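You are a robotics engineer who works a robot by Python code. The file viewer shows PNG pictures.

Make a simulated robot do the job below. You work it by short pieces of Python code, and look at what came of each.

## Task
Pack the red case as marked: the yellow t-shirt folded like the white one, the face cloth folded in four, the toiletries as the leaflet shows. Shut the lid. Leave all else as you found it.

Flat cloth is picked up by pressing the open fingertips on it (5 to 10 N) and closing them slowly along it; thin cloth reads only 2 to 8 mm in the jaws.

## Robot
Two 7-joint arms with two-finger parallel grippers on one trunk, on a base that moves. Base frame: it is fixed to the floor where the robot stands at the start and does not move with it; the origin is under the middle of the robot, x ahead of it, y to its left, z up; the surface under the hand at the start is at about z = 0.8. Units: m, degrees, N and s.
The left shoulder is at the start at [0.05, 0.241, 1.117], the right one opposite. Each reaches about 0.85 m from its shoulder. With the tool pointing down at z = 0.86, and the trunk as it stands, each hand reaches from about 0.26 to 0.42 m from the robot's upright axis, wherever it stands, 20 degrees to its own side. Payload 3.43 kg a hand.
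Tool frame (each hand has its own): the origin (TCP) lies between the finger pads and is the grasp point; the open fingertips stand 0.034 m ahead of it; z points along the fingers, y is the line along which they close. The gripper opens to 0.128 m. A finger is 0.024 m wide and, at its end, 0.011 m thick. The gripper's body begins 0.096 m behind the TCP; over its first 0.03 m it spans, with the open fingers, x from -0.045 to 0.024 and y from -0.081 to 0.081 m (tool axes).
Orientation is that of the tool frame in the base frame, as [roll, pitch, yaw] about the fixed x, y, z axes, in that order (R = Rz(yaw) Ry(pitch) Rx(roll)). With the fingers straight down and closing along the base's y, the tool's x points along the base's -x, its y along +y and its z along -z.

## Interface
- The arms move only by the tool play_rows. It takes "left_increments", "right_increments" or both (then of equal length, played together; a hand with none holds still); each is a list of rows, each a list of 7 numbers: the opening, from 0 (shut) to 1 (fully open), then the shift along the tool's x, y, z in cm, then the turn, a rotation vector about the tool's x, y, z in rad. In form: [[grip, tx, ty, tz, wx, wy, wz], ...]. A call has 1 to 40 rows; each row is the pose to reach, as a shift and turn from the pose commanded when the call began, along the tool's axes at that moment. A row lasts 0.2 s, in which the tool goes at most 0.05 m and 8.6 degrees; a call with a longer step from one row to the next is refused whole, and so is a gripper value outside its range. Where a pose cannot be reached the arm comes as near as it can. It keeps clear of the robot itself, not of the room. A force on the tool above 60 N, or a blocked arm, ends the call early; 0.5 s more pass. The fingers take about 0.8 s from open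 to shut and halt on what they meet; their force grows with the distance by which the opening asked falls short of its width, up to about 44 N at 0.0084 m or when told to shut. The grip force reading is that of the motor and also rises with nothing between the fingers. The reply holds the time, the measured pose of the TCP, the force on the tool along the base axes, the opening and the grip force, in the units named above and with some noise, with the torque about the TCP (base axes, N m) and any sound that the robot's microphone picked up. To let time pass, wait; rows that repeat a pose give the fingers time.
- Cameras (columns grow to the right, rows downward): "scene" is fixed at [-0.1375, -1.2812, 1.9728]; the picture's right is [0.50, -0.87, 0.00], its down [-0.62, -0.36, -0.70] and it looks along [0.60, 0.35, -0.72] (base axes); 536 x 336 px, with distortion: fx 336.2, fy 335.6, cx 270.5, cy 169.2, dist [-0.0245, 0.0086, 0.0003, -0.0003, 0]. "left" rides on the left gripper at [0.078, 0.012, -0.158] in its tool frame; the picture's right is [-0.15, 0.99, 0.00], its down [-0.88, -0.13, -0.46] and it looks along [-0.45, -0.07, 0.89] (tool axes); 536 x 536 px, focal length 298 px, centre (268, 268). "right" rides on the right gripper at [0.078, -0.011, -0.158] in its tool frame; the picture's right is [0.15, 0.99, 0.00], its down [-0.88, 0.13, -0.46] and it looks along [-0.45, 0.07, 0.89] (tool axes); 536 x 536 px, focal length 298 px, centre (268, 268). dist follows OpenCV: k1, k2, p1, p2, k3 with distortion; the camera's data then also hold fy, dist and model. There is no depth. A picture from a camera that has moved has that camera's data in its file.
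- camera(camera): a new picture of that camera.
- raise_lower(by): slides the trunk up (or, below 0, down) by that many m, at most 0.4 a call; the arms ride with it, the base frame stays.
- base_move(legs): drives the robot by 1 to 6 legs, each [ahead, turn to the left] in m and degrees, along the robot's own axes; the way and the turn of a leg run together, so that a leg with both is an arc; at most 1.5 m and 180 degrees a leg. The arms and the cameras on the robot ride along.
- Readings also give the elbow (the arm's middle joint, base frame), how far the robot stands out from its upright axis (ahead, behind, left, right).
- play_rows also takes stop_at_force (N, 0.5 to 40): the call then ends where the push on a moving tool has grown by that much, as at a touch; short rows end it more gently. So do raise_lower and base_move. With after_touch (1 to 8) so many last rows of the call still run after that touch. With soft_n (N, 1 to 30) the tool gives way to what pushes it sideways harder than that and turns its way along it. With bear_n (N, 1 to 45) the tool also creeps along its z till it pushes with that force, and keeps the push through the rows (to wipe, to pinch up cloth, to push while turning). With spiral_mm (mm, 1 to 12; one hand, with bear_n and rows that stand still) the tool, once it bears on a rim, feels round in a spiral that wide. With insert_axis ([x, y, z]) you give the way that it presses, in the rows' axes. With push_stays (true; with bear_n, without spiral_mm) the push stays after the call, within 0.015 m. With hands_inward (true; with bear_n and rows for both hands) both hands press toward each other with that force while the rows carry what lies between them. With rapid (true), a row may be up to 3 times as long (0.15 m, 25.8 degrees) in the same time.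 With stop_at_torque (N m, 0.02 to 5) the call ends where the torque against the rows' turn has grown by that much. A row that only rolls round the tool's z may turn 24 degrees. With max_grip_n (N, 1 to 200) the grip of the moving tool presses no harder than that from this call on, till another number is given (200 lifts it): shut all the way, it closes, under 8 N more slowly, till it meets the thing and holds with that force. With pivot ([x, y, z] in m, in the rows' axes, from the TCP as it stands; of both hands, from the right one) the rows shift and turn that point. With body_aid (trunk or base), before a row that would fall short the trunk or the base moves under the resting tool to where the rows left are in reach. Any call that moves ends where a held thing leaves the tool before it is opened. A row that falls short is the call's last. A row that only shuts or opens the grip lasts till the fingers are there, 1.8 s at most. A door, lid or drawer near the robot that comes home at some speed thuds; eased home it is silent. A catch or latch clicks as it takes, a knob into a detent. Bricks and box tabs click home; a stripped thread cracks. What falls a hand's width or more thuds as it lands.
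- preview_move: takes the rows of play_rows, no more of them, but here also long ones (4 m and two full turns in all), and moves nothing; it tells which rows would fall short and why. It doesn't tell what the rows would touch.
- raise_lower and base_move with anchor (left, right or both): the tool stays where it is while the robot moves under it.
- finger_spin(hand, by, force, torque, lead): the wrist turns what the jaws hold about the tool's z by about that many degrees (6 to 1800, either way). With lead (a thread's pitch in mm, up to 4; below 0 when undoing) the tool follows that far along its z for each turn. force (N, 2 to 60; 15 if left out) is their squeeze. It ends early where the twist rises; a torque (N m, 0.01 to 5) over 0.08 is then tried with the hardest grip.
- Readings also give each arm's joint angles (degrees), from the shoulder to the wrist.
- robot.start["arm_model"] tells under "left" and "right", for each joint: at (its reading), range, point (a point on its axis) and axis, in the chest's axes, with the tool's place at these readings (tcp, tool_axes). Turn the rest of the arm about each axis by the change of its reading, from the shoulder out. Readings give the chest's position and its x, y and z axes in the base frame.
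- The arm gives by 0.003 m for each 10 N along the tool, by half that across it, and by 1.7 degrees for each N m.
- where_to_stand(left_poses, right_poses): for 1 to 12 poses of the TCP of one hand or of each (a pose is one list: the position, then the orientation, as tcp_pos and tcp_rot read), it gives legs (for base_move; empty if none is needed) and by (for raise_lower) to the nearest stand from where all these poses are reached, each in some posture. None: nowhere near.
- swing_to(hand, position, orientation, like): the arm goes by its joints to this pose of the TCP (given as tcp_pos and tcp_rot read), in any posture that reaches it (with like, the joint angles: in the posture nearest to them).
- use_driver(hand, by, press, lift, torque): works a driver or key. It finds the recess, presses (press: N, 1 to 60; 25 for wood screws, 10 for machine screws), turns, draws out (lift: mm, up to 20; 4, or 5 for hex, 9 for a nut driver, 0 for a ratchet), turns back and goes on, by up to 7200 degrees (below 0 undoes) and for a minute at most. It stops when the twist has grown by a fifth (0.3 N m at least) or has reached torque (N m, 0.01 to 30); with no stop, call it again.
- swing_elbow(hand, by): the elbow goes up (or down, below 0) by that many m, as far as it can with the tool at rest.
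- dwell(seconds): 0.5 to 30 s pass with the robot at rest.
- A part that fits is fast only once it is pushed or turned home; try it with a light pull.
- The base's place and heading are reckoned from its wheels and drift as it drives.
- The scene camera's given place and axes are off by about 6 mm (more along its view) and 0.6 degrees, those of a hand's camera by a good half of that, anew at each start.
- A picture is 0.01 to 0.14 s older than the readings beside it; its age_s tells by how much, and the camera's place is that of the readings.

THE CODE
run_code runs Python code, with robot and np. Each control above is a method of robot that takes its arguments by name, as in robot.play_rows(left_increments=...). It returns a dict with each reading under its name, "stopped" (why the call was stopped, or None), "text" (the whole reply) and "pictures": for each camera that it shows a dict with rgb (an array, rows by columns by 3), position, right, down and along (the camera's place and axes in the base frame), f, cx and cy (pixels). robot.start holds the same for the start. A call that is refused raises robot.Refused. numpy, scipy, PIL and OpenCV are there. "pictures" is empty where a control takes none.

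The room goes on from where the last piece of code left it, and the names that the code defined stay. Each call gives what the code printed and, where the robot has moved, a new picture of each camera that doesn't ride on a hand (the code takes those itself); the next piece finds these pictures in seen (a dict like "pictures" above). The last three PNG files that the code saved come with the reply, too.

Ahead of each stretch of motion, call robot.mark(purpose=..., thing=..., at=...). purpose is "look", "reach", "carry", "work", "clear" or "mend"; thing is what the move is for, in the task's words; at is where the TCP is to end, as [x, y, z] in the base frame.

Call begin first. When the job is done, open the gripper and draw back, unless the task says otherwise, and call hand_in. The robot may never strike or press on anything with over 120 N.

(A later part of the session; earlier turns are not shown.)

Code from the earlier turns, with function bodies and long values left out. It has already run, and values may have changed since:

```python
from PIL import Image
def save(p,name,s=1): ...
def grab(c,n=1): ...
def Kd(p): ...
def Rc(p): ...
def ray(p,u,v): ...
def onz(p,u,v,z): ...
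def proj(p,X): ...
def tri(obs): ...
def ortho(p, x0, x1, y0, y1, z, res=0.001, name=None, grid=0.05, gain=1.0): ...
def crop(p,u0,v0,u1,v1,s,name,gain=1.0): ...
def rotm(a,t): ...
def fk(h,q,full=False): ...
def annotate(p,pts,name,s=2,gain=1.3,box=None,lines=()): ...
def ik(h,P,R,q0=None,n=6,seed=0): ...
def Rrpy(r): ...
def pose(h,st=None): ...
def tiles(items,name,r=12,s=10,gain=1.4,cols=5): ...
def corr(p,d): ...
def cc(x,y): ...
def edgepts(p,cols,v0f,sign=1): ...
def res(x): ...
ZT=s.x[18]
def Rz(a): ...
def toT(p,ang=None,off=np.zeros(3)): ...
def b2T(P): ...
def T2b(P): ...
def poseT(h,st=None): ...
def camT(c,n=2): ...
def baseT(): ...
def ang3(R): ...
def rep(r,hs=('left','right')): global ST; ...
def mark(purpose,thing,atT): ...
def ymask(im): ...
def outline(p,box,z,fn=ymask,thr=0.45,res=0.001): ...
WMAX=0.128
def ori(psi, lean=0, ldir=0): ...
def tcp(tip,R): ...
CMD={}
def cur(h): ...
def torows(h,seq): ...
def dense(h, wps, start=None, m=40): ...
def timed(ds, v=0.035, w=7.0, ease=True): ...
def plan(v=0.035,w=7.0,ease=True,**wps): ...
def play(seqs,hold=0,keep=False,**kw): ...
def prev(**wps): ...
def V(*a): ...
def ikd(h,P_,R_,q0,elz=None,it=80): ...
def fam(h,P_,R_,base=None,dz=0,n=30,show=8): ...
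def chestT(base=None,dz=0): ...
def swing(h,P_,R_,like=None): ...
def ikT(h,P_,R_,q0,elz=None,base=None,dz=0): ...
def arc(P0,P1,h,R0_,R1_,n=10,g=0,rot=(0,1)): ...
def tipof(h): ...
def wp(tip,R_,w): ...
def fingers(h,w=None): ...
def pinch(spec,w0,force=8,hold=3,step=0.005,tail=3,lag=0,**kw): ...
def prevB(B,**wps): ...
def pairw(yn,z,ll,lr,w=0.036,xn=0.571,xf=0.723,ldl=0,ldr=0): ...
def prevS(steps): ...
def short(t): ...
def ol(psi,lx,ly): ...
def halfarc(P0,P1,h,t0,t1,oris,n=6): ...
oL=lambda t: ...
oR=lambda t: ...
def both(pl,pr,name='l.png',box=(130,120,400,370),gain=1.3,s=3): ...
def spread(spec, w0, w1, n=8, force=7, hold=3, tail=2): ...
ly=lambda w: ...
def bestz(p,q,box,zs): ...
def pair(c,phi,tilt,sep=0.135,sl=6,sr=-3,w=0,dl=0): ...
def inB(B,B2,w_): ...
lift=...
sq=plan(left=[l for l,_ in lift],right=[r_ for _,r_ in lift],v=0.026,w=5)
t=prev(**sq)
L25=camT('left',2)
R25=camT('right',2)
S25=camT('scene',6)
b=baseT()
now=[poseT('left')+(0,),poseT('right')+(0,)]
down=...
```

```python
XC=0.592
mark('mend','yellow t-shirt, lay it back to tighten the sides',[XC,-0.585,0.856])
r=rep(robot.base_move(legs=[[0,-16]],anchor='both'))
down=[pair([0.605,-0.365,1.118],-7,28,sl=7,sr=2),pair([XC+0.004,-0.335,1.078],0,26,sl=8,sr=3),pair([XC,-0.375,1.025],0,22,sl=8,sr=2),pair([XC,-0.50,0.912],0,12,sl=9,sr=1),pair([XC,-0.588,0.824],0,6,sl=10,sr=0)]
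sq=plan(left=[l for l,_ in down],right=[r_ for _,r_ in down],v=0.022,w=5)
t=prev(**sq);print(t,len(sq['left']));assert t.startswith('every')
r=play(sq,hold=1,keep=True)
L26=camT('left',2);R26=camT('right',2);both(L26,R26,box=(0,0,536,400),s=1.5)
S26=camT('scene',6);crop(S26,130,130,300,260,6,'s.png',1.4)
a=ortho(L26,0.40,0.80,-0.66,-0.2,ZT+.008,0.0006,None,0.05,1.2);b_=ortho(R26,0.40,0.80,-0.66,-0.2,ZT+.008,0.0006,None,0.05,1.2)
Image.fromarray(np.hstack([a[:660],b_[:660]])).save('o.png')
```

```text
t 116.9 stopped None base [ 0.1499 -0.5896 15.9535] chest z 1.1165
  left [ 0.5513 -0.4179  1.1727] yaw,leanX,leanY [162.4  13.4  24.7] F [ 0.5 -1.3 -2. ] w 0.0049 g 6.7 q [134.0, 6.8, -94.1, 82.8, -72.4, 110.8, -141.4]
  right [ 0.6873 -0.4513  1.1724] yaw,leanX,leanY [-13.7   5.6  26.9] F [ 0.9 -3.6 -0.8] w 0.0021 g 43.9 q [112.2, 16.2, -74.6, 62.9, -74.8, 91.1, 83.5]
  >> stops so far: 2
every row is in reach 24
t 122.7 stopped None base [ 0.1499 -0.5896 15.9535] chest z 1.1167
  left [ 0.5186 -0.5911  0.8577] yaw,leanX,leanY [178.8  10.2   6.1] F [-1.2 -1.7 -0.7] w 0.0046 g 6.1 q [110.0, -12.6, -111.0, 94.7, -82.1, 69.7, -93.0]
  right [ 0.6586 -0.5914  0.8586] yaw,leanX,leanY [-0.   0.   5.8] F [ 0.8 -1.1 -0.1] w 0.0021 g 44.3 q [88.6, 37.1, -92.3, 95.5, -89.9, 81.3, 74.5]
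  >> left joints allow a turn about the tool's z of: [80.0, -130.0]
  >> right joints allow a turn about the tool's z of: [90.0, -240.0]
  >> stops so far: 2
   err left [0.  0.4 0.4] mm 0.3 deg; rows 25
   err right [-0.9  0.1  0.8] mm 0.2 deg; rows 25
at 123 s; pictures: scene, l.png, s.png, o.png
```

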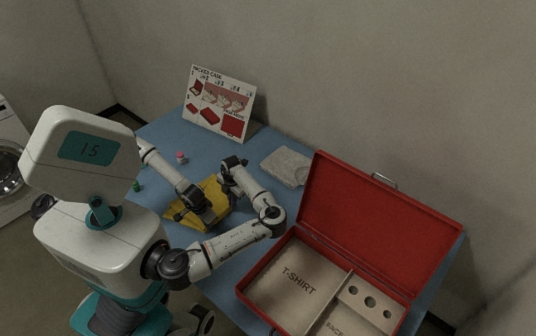

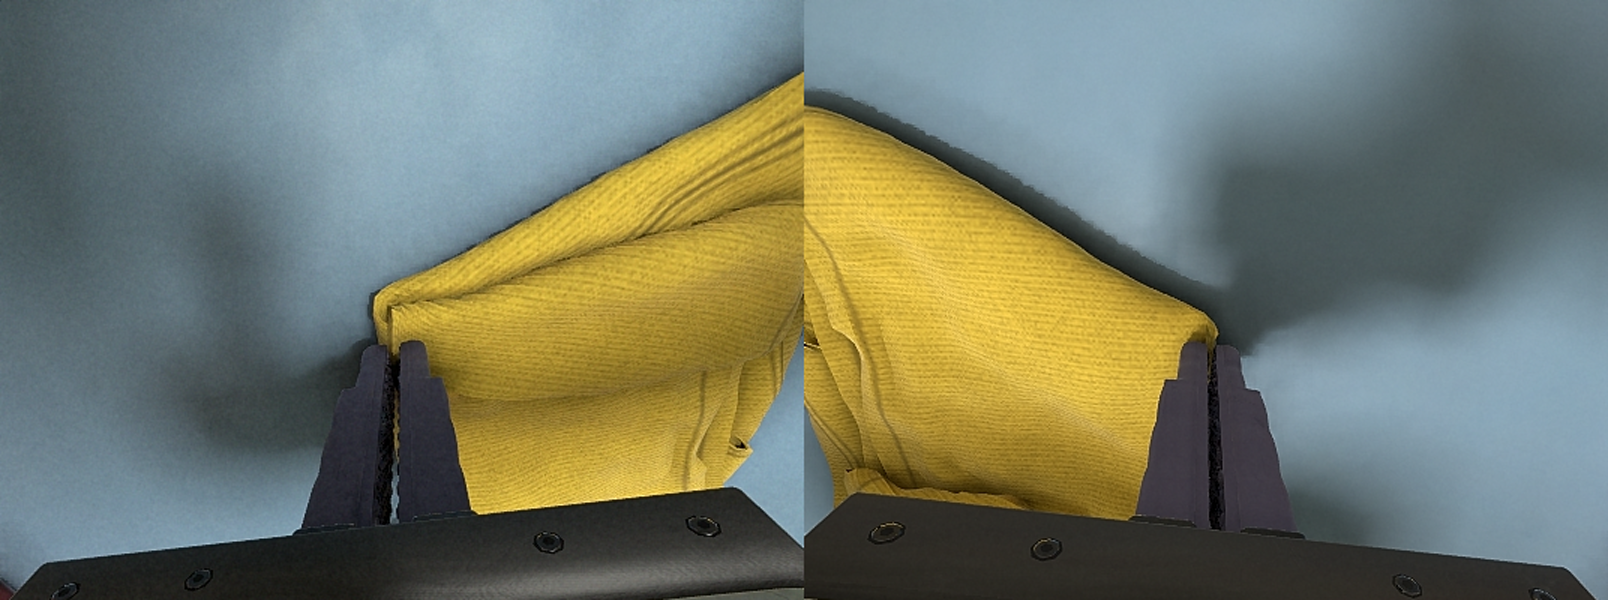

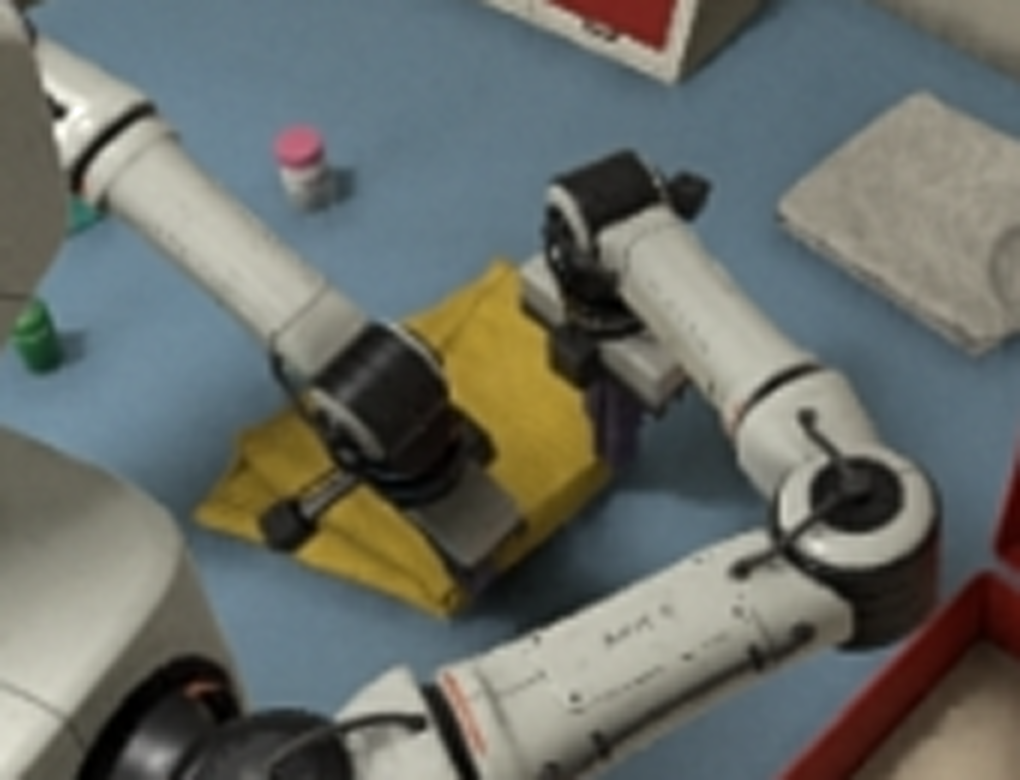

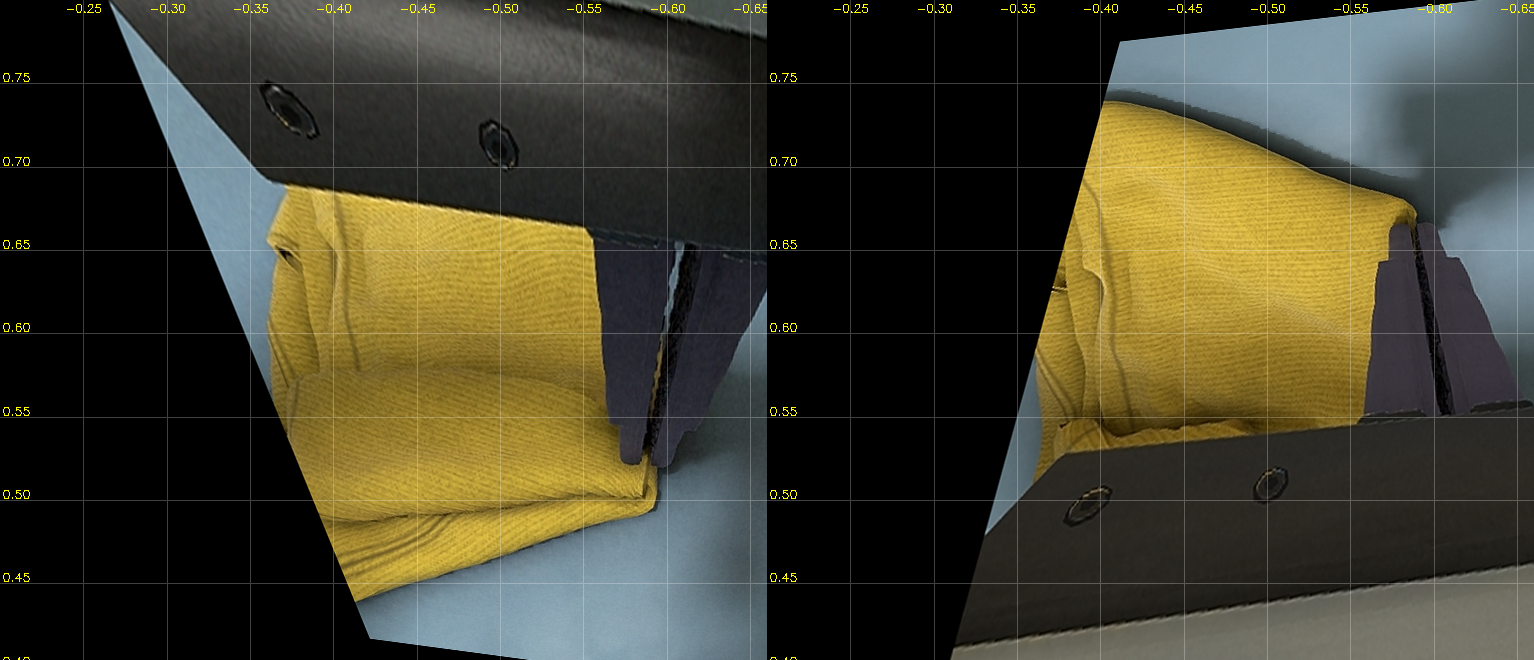

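```python
W4=0.036
stL=cur('left')+(0.02/WMAX,);stR=cur('right')+(0.02/WMAX,)
dL=dense('left',[wp([0.524,-0.583,0.85],ol(180,10,5),0.024),wp([0.515,-0.52,0.90],ol(180,6,3),W4),wp([0.51,-0.46,0.91],ol(180,4,0),W4)],stL)
dR=dense('right',[wp([0.66,-0.583,0.85],ol(0,1,5),0.024),wp([0.675,-0.52,0.90],ol(0,6,3),W4),wp([0.69,-0.46,0.91],ol(0,10,0),W4)],stR)
sq=timed({'left':dL,'right':dR},v=0.035)
sq={'left':[stL]+sq['left'],'right':[stR]+sq['right']}
t=prev(**sq);print(t,len(sq['left']));assert t.startswith('every')
mark('mend','yellow t-shirt, hem corners',[0.6,-0.42,0.85])
r=play(sq,keep=True)
L27=camT('left',2);R27=camT('right',2);both(L27,R27,box=(0,0,536,400),s=1.5)
a=ortho(L27,0.38,0.80,-0.66,-0.26,ZT+.01,0.00055,None,0.02,1.2);b_=ortho(R27,0.38,0.80,-0.66,-0.26,ZT+.01,0.00055,None,0.02,1.2)
Image.fromarray(np.hstack([a[:760],b_[:760]])).save('o.png')
```

```text
every row is in reach 8
t 125.4 stopped None base [ 0.1499 -0.5896 15.9535] chest z 1.1167
  left [ 0.5072 -0.46    0.9439] yaw,leanX,leanY [1.8e+02 4.1e+00 1.0e-01] F [-0.2 -0.  -0.6] w 0.0347 g 0.1 q [115.7, 18.2, -104.9, 109.6, -72.7, 75.1, -109.5]
  right [ 0.6839 -0.4599  0.9444] yaw,leanX,leanY [ 0.1  9.9 -0.1] F [-1.  -1.3 -0.5] w 0.035 g 0.1 q [99.2, 9.0, -92.7, 71.6, -90.8, 89.8, 78.4]
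  >> left joints allow a turn about the tool's z of: [60.0, -320.0]
  >> right joints allow a turn about the tool's z of: [90.0, -250.0]
  >> stops so far: 2
   err left [-0.4 -0.  -0. ] mm 0.1 deg; rows 8
   err right [-0.1  0.1  0.9] mm 0.1 deg; rows 8
at 125 s; pictures: scene, l.png, o.png
```

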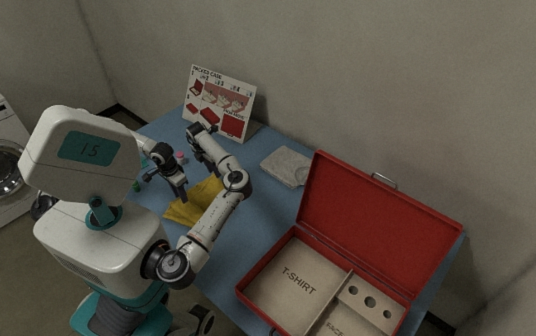

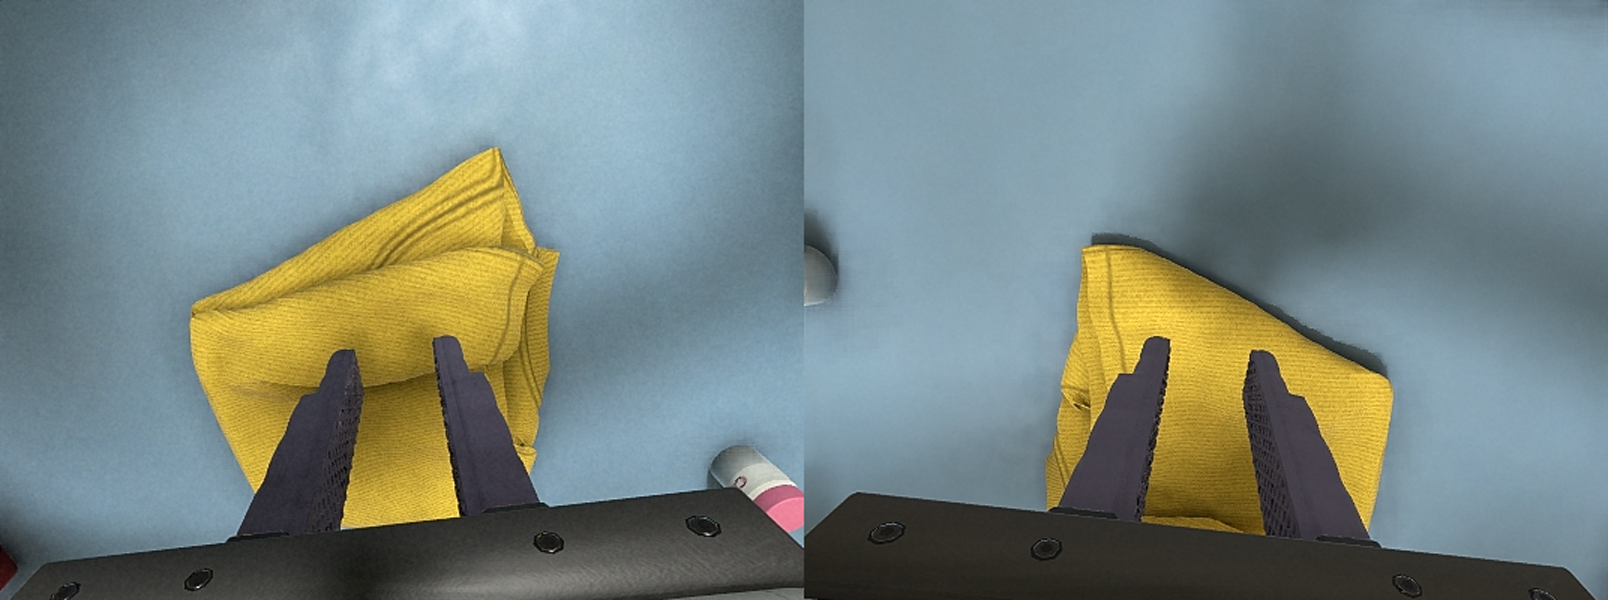

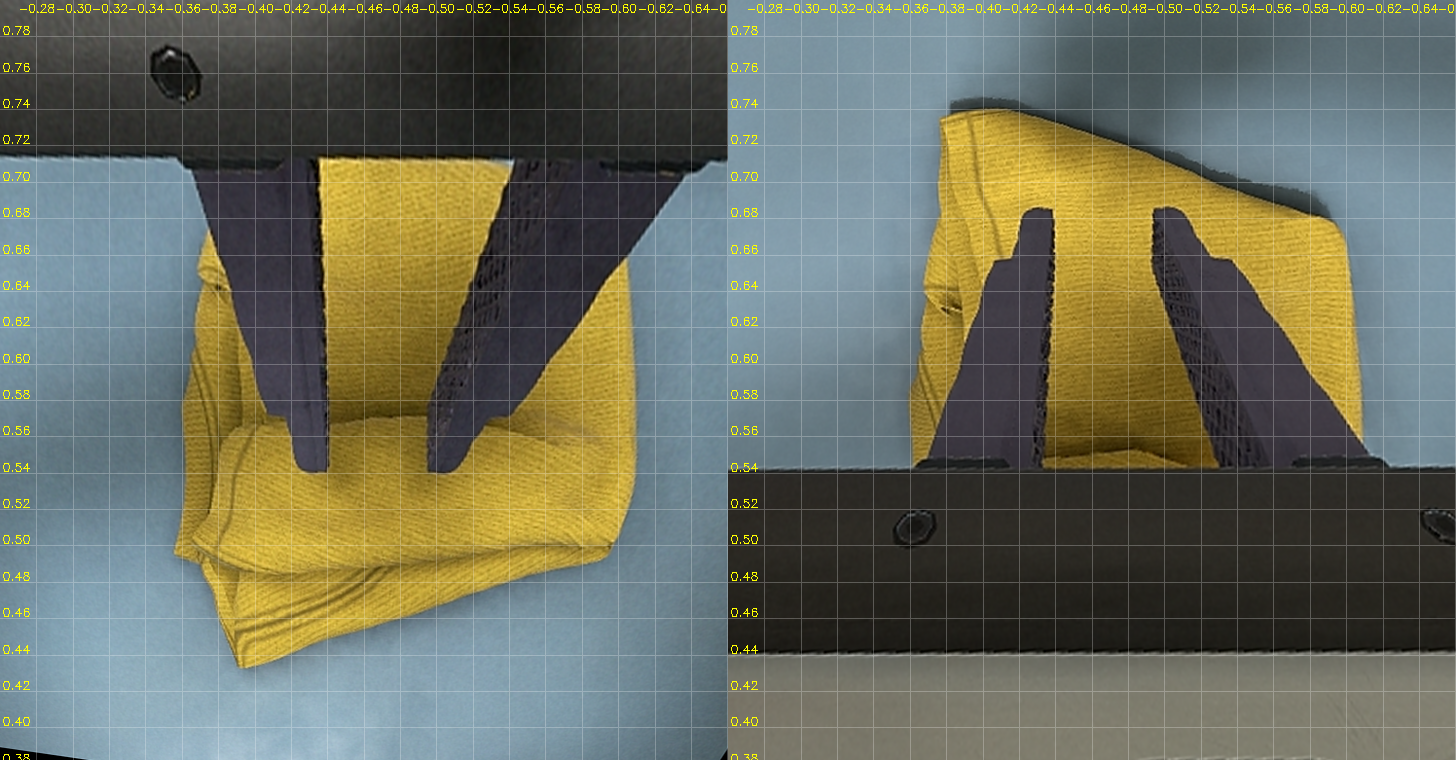

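```python
W4=0.030
RL=ol(180,4,0);RR=ol(0,12,0)
tL=V(0.516,-0.396,0.816);tR=V(0.717,-0.407,0.814)
sq=plan(left=[wp(tL+[0,-0.008,0.04],RL,W4),wp(tL,RL,W4)],right=[wp(tR+[-0.003,-0.008,0.04],RR,W4),wp(tR,RR,W4)],v=0.024)
t=prev(**sq);print(t,len(sq['left']));assert t.startswith('every')
r=play(sq,keep=True)
L28=camT('left',1);R28=camT('right',1);both(L28,R28,'a.png')
r=pinch({'left':(tcp(tL,RL),RL,(0,-1,0)),'right':(tcp(tR,RR),RR,(0,-1,0))},W4,force=7,tail=4,step=0.0045,hold=4)
L28=camT('left',2);R28=camT('right',2);both(L28,R28);print(tipof('left'),tipof('right'))
```

```text
every row is in reach 7
t 127.7 stopped None base [ 0.1499 -0.5895 15.9535] chest z 1.1168
  left [ 0.5136 -0.3957  0.8502] yaw,leanX,leanY [1.799e+02 3.900e+00 1.000e-01] F [-0.2 -1.4 -1.7] w 0.0297 g 0.1 q [106.9, 26.4, -114.9, 112.4, -85.7, 67.1, -113.5]
  right [ 0.7089 -0.4072  0.848 ] yaw,leanX,leanY [-0. 12. -0.] F [-0.4 -0.1 -0.1] w 0.0301 g 0.1 q [89.5, -3.4, -97.9, 52.9, -97.2, 79.9, 73.8]
  >> left joints allow a turn about the tool's z of: [50.0, -300.0]
  >> right joints allow a turn about the tool's z of: [100.0, -240.0]
  >> stops so far: 2
   err left [-0.1  0.3  0.3] mm 0.2 deg; rows 7
   err right [-1.  -0.2  0.7] mm 0.0 deg; rows 7
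t 130.7 stopped None base [ 0.1499 -0.5896 15.9535] chest z 1.1169
  left [ 0.5143 -0.4092  0.8411] yaw,leanX,leanY [-179.7    4.5    0. ] F [0.1 0.9 6.1] w 0.0046 g 44.0 q [105.5, 24.0, -114.9, 111.8, -87.5, 66.3, -110.7]
  right [ 0.7113 -0.4183  0.8403] yaw,leanX,leanY [ 0.2 12.1  0.3] F [-0.7  1.3  6.9] w 0.0021 g 43.7 q [88.9, -0.9, -98.3, 55.6, -97.8, 78.8, 74.1]
  >> left joints allow a turn about the tool's z of: [60.0, -300.0]
  >> right joints allow a turn about the tool's z of: [100.0, -240.0]
  >> stops so far: 2
   err left [ 0.7  0.3 -8.8] mm 0.6 deg; rows 12
   err right [ 1.4  2.2 -7. ] mm 0.4 deg; rows 12
[ 0.51698956 -0.40915919  0.80720481] [ 0.71847029 -0.41807776  0.80705583]
at 131 s; pictures: scene, a.png, l.png
```

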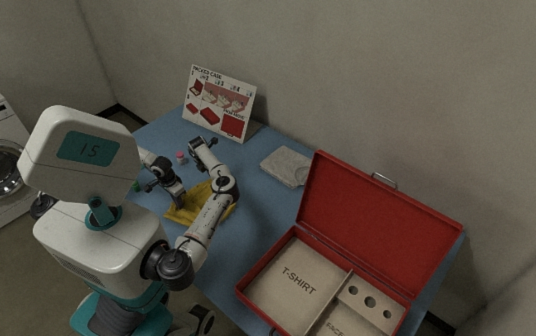

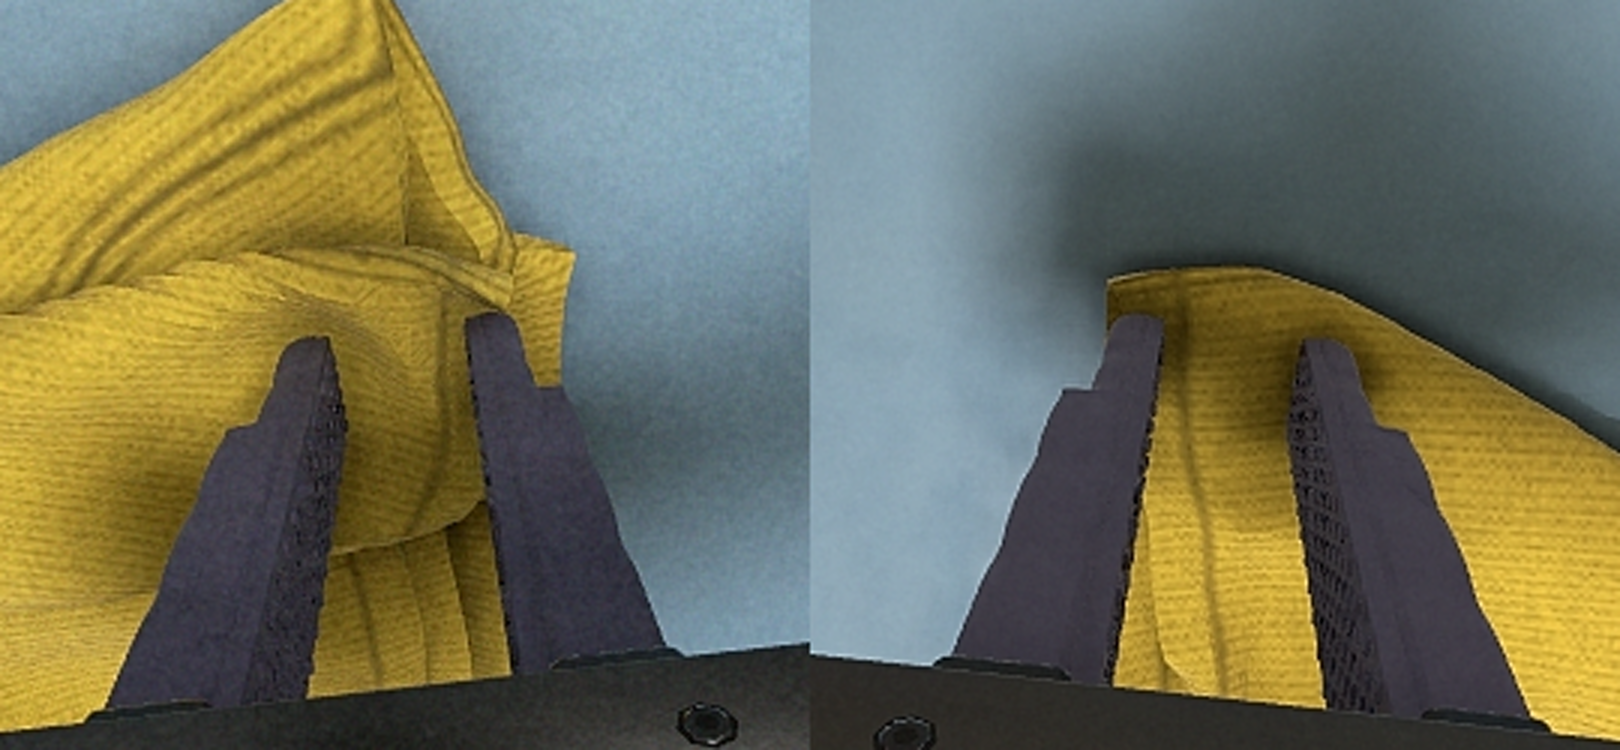

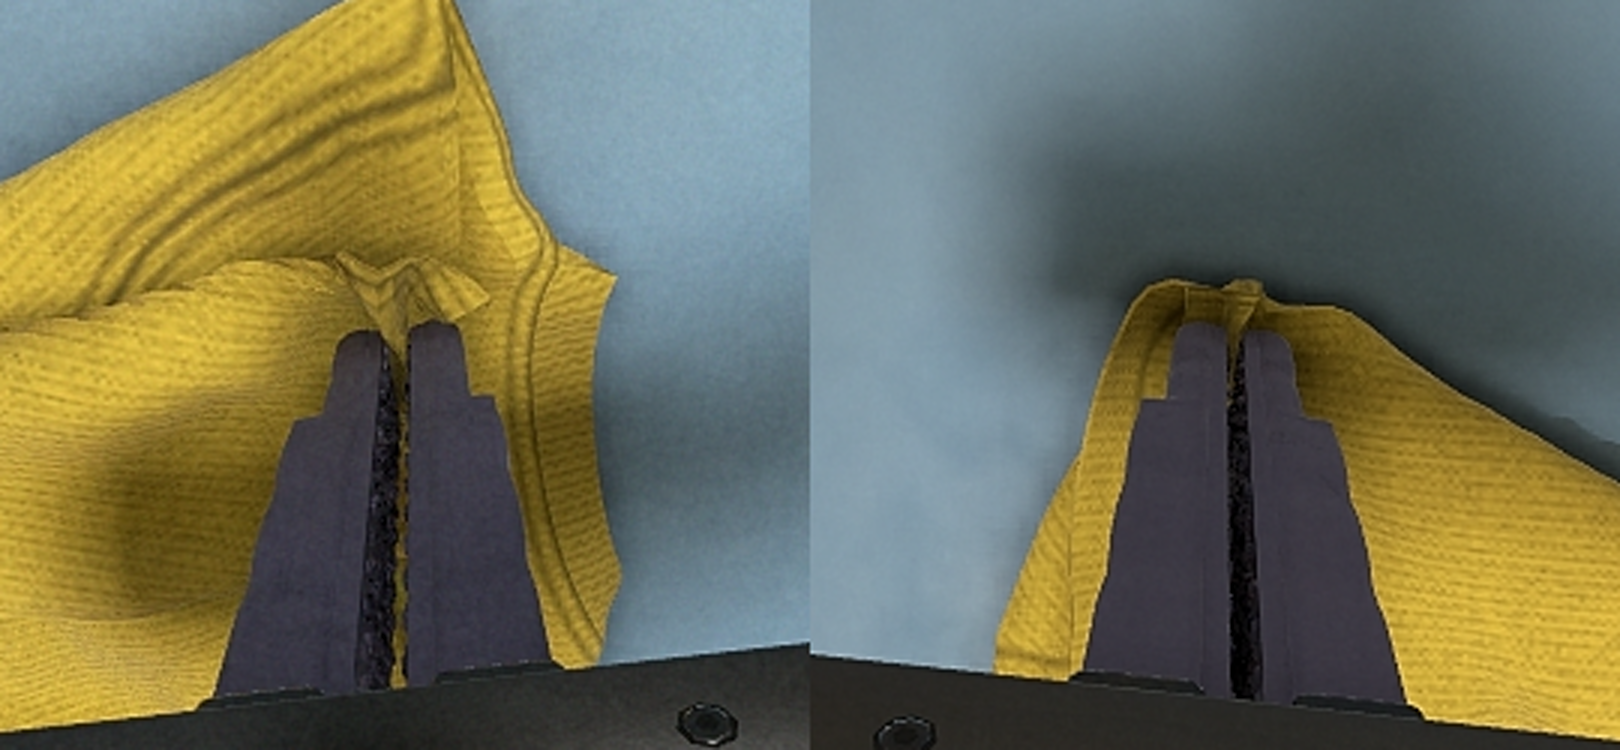

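```python
for h in('left','right'):
    P_,R_=poseT(h);CMD[h]=(P_+R_[:,2]*0.003,R_)
UL0=tipof('left');UR0=tipof('right');UL1=V(0.485,-0.785,0.818);UR1=V(0.718,-0.785,0.818)
oL=lambda t:ol(180,np.interp(t,[0,.5,1],[4,6,8]),np.interp(t,[0,.5,1],[0,-4,-2]))
oR=lambda t:ol(0,np.interp(t,[0,.5,1],[12,8,6]),np.interp(t,[0,.5,1],[0,8,20]))
aL=halfarc(UL0,UL1,0.13,0,0.5,oL);aR=halfarc(UR0,UR1,0.13,0,0.5,oR)
bL=halfarc(UL0,UL1,0.13,0.5,1,oL);bR=halfarc(UR0,UR1,0.13,0.5,1,oR)
b=baseT()
for h2 in (0,-5,-10):
    B2=(b[0],b[1],h2)
    print(h2,short(prevS([(b,l,r_) for l,r_ in zip(aL,aR)]+[((b[0],b[1],x),aL[-1],aR[-1]) for x in (8,h2)]+[(B2,l,r_) for l,r_ in zip(bL,bR)])))
```

```text
0 left hand would fall short: row 13, 14 (row 13: the arm would meet the robot's body; short by 0.024 m and 0.0 degrees
-5 every row is in reach
-10 every row is in reach
at 133 s; pictures: scene
```

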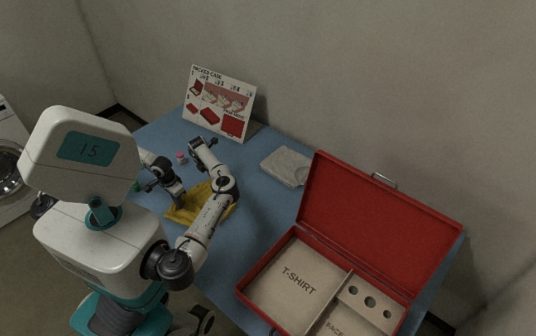

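```python
UL1=V(0.476,-0.790,0.818);UR1=V(0.708,-0.795,0.818)
oR=lambda t:ol(0,np.interp(t,[0,.5,1],[12,10,10]),np.interp(t,[0,.5,1],[0,6,3]))
aL=halfarc(UL0,UL1,0.13,0,0.5,oL);aR=halfarc(UR0,UR1,0.13,0,0.5,oR)
bL=halfarc(UL0,UL1,0.13,0.5,1,oL);bR=halfarc(UR0,UR1,0.13,0.5,1,oR)
B2=(b[0],b[1],-9)
t=prevS([(b,l,r_) for l,r_ in zip(aL,aR)]+[((b[0],b[1],x),aL[-1],aR[-1]) for x in (8,0,-9)]+[(B2,l,r_) for l,r_ in zip(bL,bR)]);print(t);assert t.startswith('every')
mark('mend','yellow t-shirt, open the half fold',(bL[-1][0]+bR[-1][0])/2)
r=play(plan(left=aL,right=aR,v=0.026))
r=rep(robot.base_move(legs=[[0,-25]],anchor='both'))
L29=camT('left',2);R29=camT('right',2);both(L29,R29,box=(0,0,536,400),s=1.5)
S29=camT('scene',6);crop(S29,130,130,300,260,6,'s.png',1.4)
```

```text
every row is in reach
t 138.4 stopped None base [ 0.15   -0.5895 15.9535] chest z 1.1167
  left [ 0.4935 -0.5976  0.9761] yaw,leanX,leanY [-179.9    5.5   -4.2] F [ 0.8  0.1 -1.2] w 0.0042 g 43.6 q [117.3, -1.1, -96.6, 99.1, -68.6, 74.5, -98.9]
  right [ 0.7069 -0.6119  0.9753] yaw,leanX,leanY [-0.6  9.9  5.5] F [-0.3  0.4 -1.6] w 0.0021 g 44.0 q [100.9, 38.9, -88.9, 93.4, -88.6, 88.9, 71.0]
  >> left joints allow a turn about the tool's z of: [70.0, -240.0]
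  >> right joints allow a turn about the tool's z of: [100.0, -240.0]
  >> stops so far: 2
   err left [ 0.5 -0.4 -0.2] mm 0.6 deg; rows 12
   err right [-0.4 -1.8 -0.5] mm 0.5 deg; rows 12
t 142.7 stopped None base [ 0.1508 -0.587  -8.6465] chest z 1.1172
  left [ 0.4933 -0.5965  0.9754] yaw,leanX,leanY [-179.8    5.6   -3.8] F [ 0.6 -2.  -2.3] w 0.0042 g 44.0 q [122.0, 24.3, -102.6, 120.5, -70.2, 74.3, -79.8]
  right [ 0.7071 -0.6096  0.9755] yaw,leanX,leanY [-0.5 10.1  5.7] F [ 0.7 -0.3 -1.9] w 0.0021 g 43.7 q [99.1, -1.1, -86.9, 59.1, -88.1, 86.3, 51.9]
  >> stops so far: 2
at 143 s; pictures: scene, l.png, s.png
```

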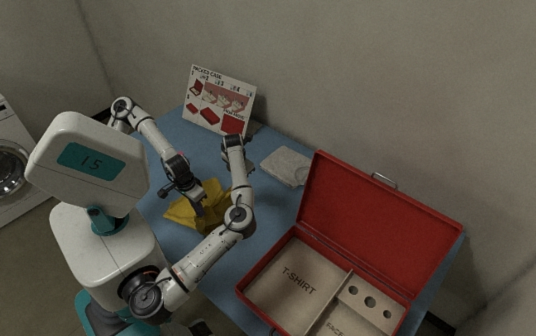

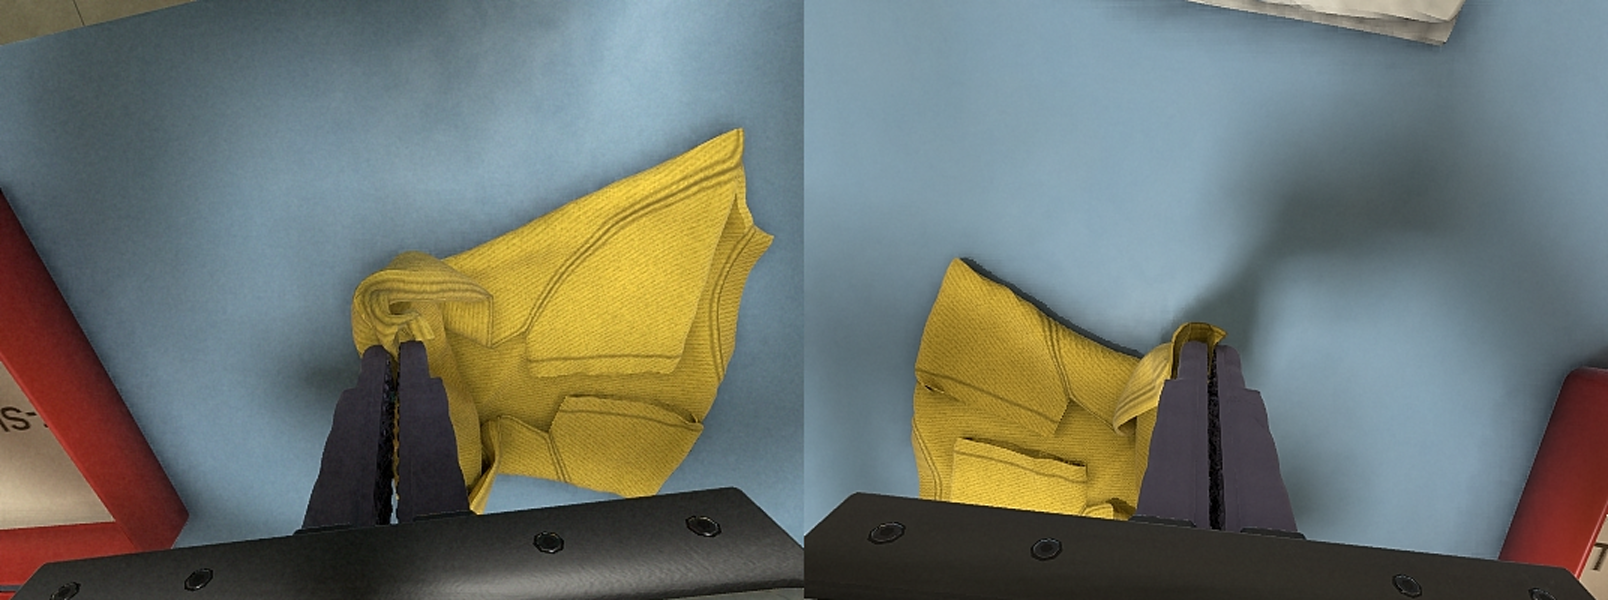

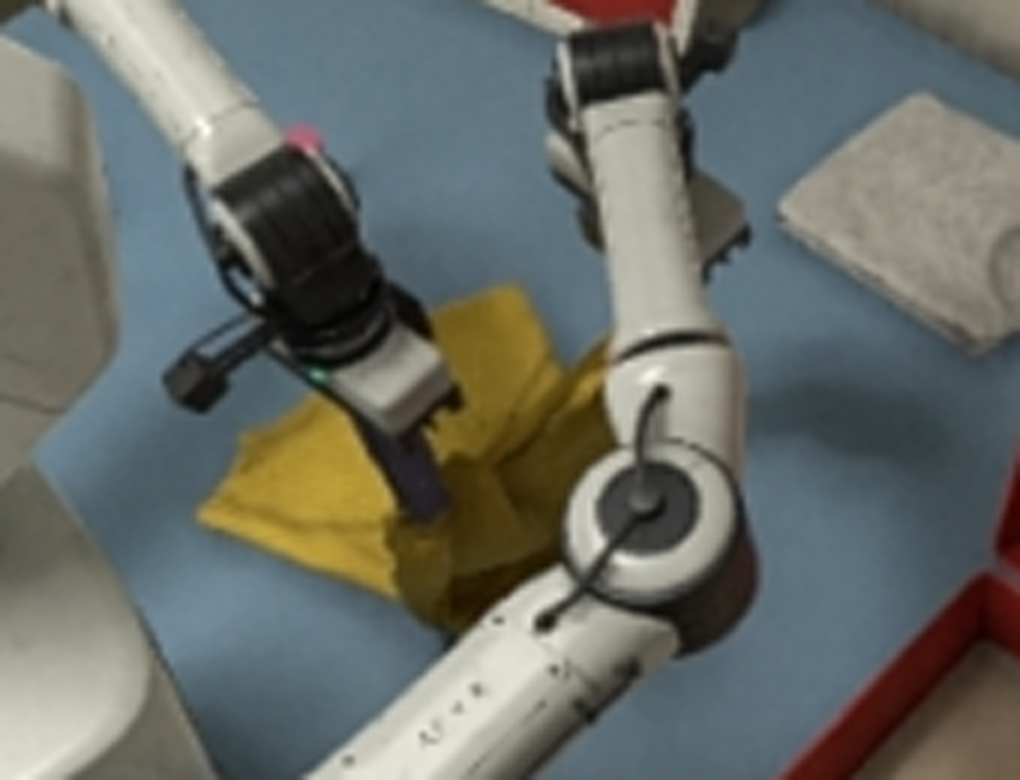

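```python
sq=plan(left=bL,right=bR,v=0.024)
t=prev(**sq);print(t,len(sq['left']));assert t.startswith('every')
r=play(sq,hold=1,keep=True)
L30=camT('left',2);R30=camT('right',2);both(L30,R30,box=(0,0,536,400),s=1.5)
S30=camT('scene',6);crop(S30,130,130,300,270,6,'s.png',1.4)
a=ortho(L30,0.38,0.80,-0.88,-0.48,ZT+.01,0.00055,None,0.02,1.2);b_=ortho(R30,0.38,0.80,-0.88,-0.48,ZT+.01,0.00055,None,0.02,1.2)
Image.fromarray(np.hstack([a[:760],b_[:760]])).save('o.png')
```

```text
every row is in reach 13
t 146.2 stopped None base [ 0.1508 -0.587  -8.6465] chest z 1.1168
  left [ 0.4719 -0.7888  0.8525] yaw,leanX,leanY [-179.8    8.    -2.1] F [ 0.4 -1.  -0.4] w 0.0046 g 43.9 q [107.2, -16.7, -109.9, 86.9, -79.6, 67.4, -71.1]
  right [ 0.7017 -0.7966  0.8511] yaw,leanX,leanY [-0.3  9.8  3. ] F [-0.2 -1.8  0.1] w 0.0021 g 43.5 q [87.6, 26.2, -92.4, 77.0, -95.7, 76.8, 42.9]
  >> left joints allow a turn about the tool's z of: [100.0, -10.0]
  >> right joints allow a turn about the tool's z of: [130.0, -210.0]
  >> stops so far: 2
   err left [0.6 0.  0.9] mm 0.1 deg; rows 14
   err right [-0.4  0.2 -0.3] mm 0.2 deg; rows 14
at 147 s; pictures: scene, l.png, s.png, o.png
```

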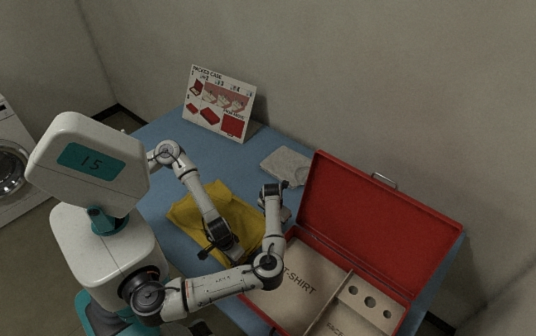

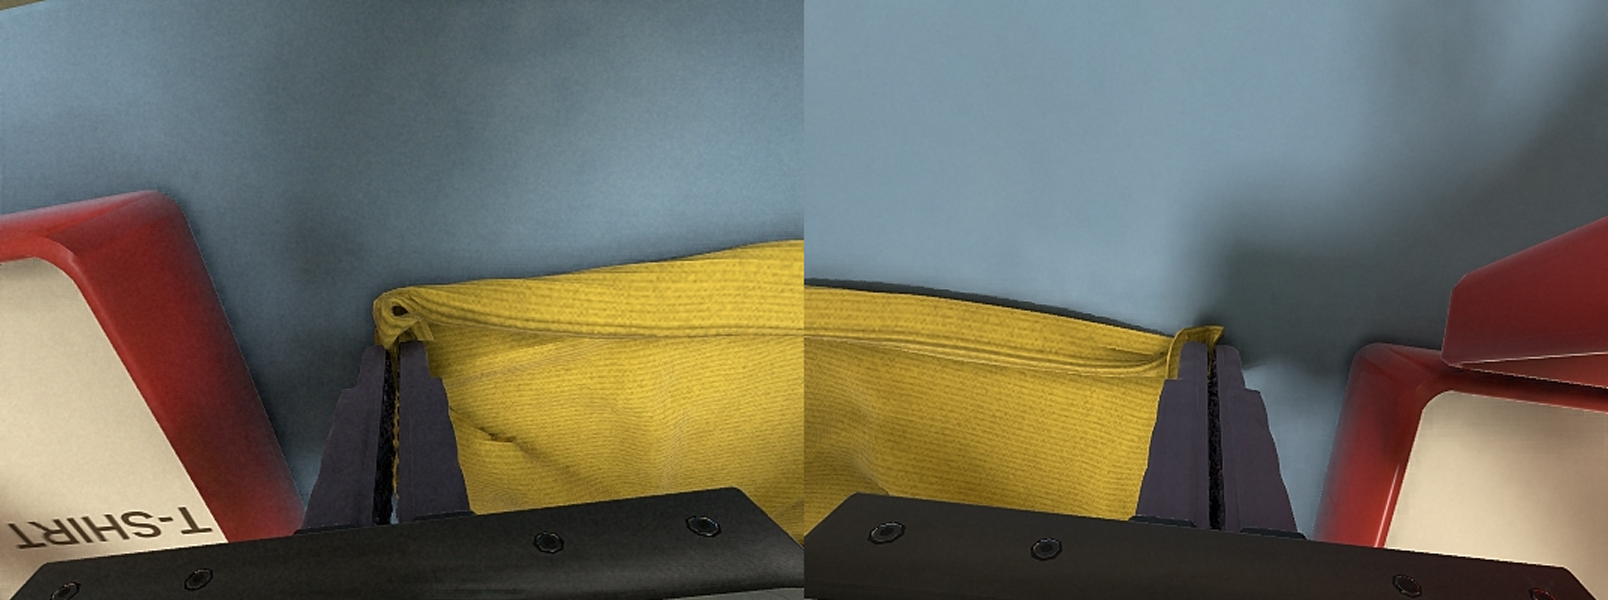

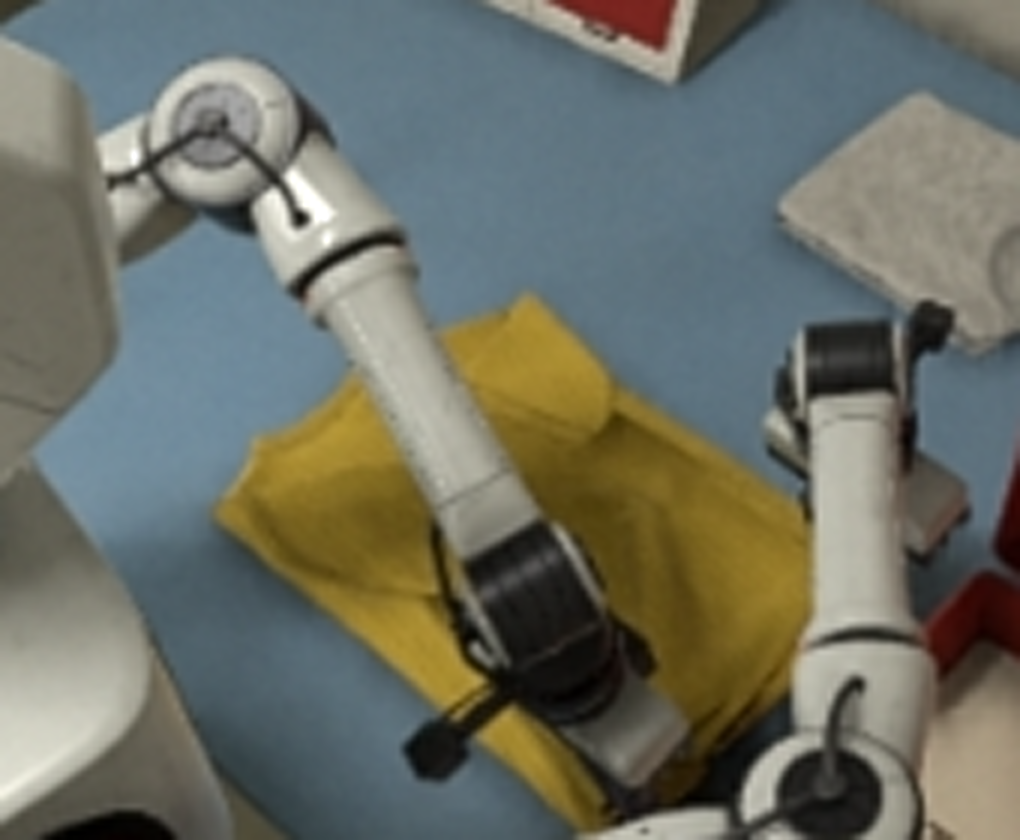

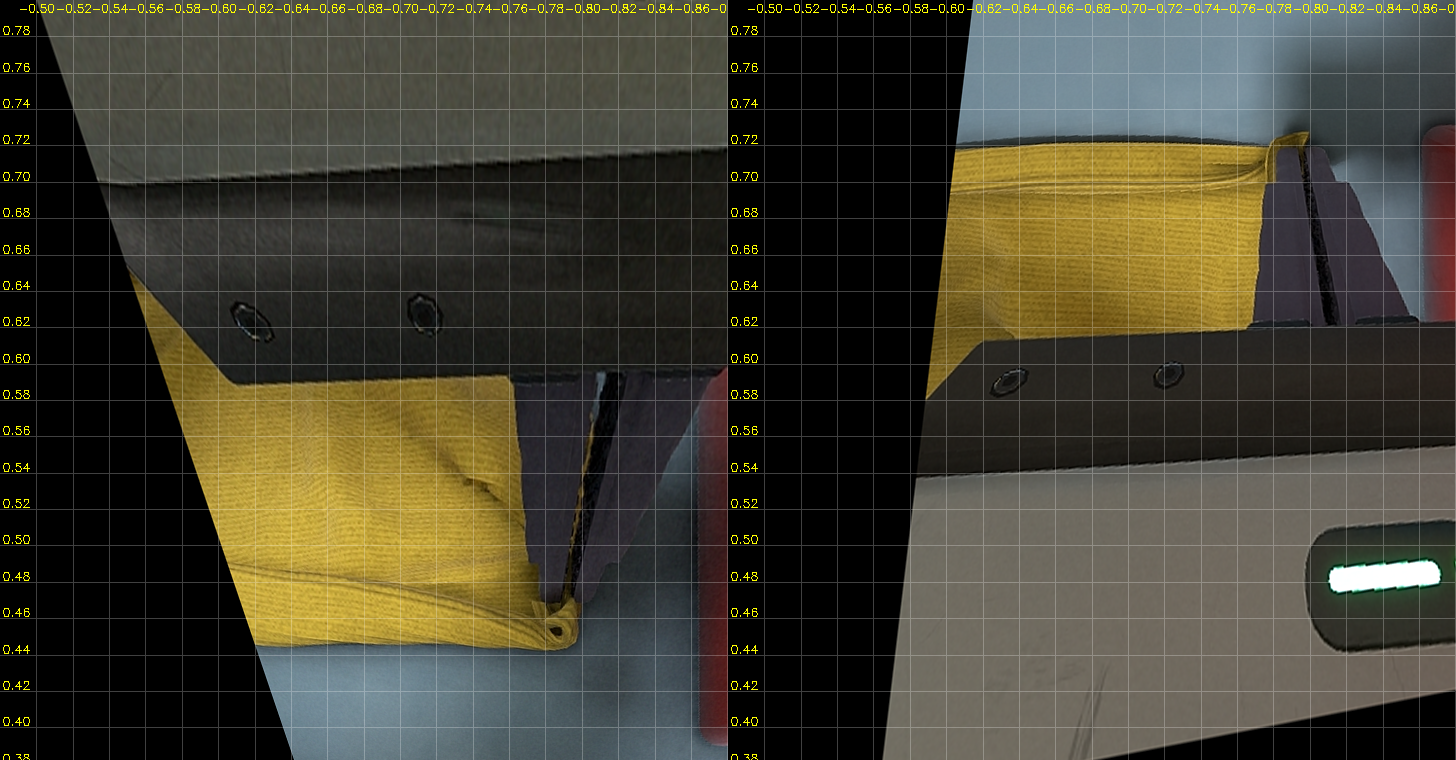

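```python
s1=plan(left=[wp([0.452,-0.788,0.817],ol(180,6,-6),0)],right=[wp([0.716,-0.795,0.817],ol(0,11,3),0)],v=0.009,ease=False)
g=0.02/WMAX
stL=s1['left'][-1][:2]+(g,);stR=s1['right'][-1][:2]+(g,)
dL=dense('left',[wp([0.453,-0.792,0.845],ol(180,6,-6),0.022),wp([0.47,-0.765,0.885],ol(180,6,-3),0.016),wp([0.485,-0.73,0.89],ol(180,6,-2),0.008)],stL)
dR=dense('right',[wp([0.714,-0.799,0.845],ol(0,11,3),0.022),wp([0.70,-0.77,0.885],ol(0,8,0),0.016),wp([0.69,-0.735,0.89],ol(0,6,-2),0.008)],stR)
sq=timed({'left':dL,'right':dR},v=0.03)
sq={'left':s1['left']+[stL]+sq['left'],'right':s1['right']+[stR]+sq['right']}
t=prev(**sq);print(t,len(sq['left']));assert t.startswith('every')
r=play(sq,keep=True)
L31=camT('left',2);R31=camT('right',2);both(L31,R31,box=(0,0,536,400),s=1.5)
S31=camT('scene',6);crop(S31,130,130,300,270,6,'s.png',1.4)
a=ortho(L31,0.38,0.80,-0.88,-0.48,ZT+.006,0.00055,None,0.02,1.2);b_=ortho(R31,0.38,0.80,-0.88,-0.48,ZT+.006,0.00055,None,0.02,1.2)
Image.fromarray(np.hstack([a[:760],b_[:760]])).save('o.png')
```

```text
every row is in reach 10
t 157.0 stopped None base [ 0.1508 -0.587  -8.6465] chest z 1.1168
  left [ 0.4814 -0.7289  0.9239] yaw,leanX,leanY [-179.9    6.    -1.8] F [-0.9 -1.8 -0.4] w 0.0088 g 0.1 q [113.5, -2.9, -102.9, 98.5, -74.4, 73.5, -73.9]
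  right [ 0.6862 -0.7334  0.9237] yaw,leanX,leanY [ 0.1  6.1 -2.1] F [-0.6 -1.6  0.4] w 0.008 g 0.1 q [95.4, 14.9, -90.7, 73.2, -91.2, 89.8, 49.6]
  >> left joints allow a turn about the tool's z of: [100.0, -200.0]
  >> right joints allow a turn about the tool's z of: [120.0, -220.0]
  >> stops so far: 2
   err left [-0.1 -0.   0.1] mm 0.2 deg; rows 10
   err right [-0.3  0.4 -0.1] mm 0.2 deg; rows 10
at 157 s; pictures: scene, l.png, s.png, o.png
```

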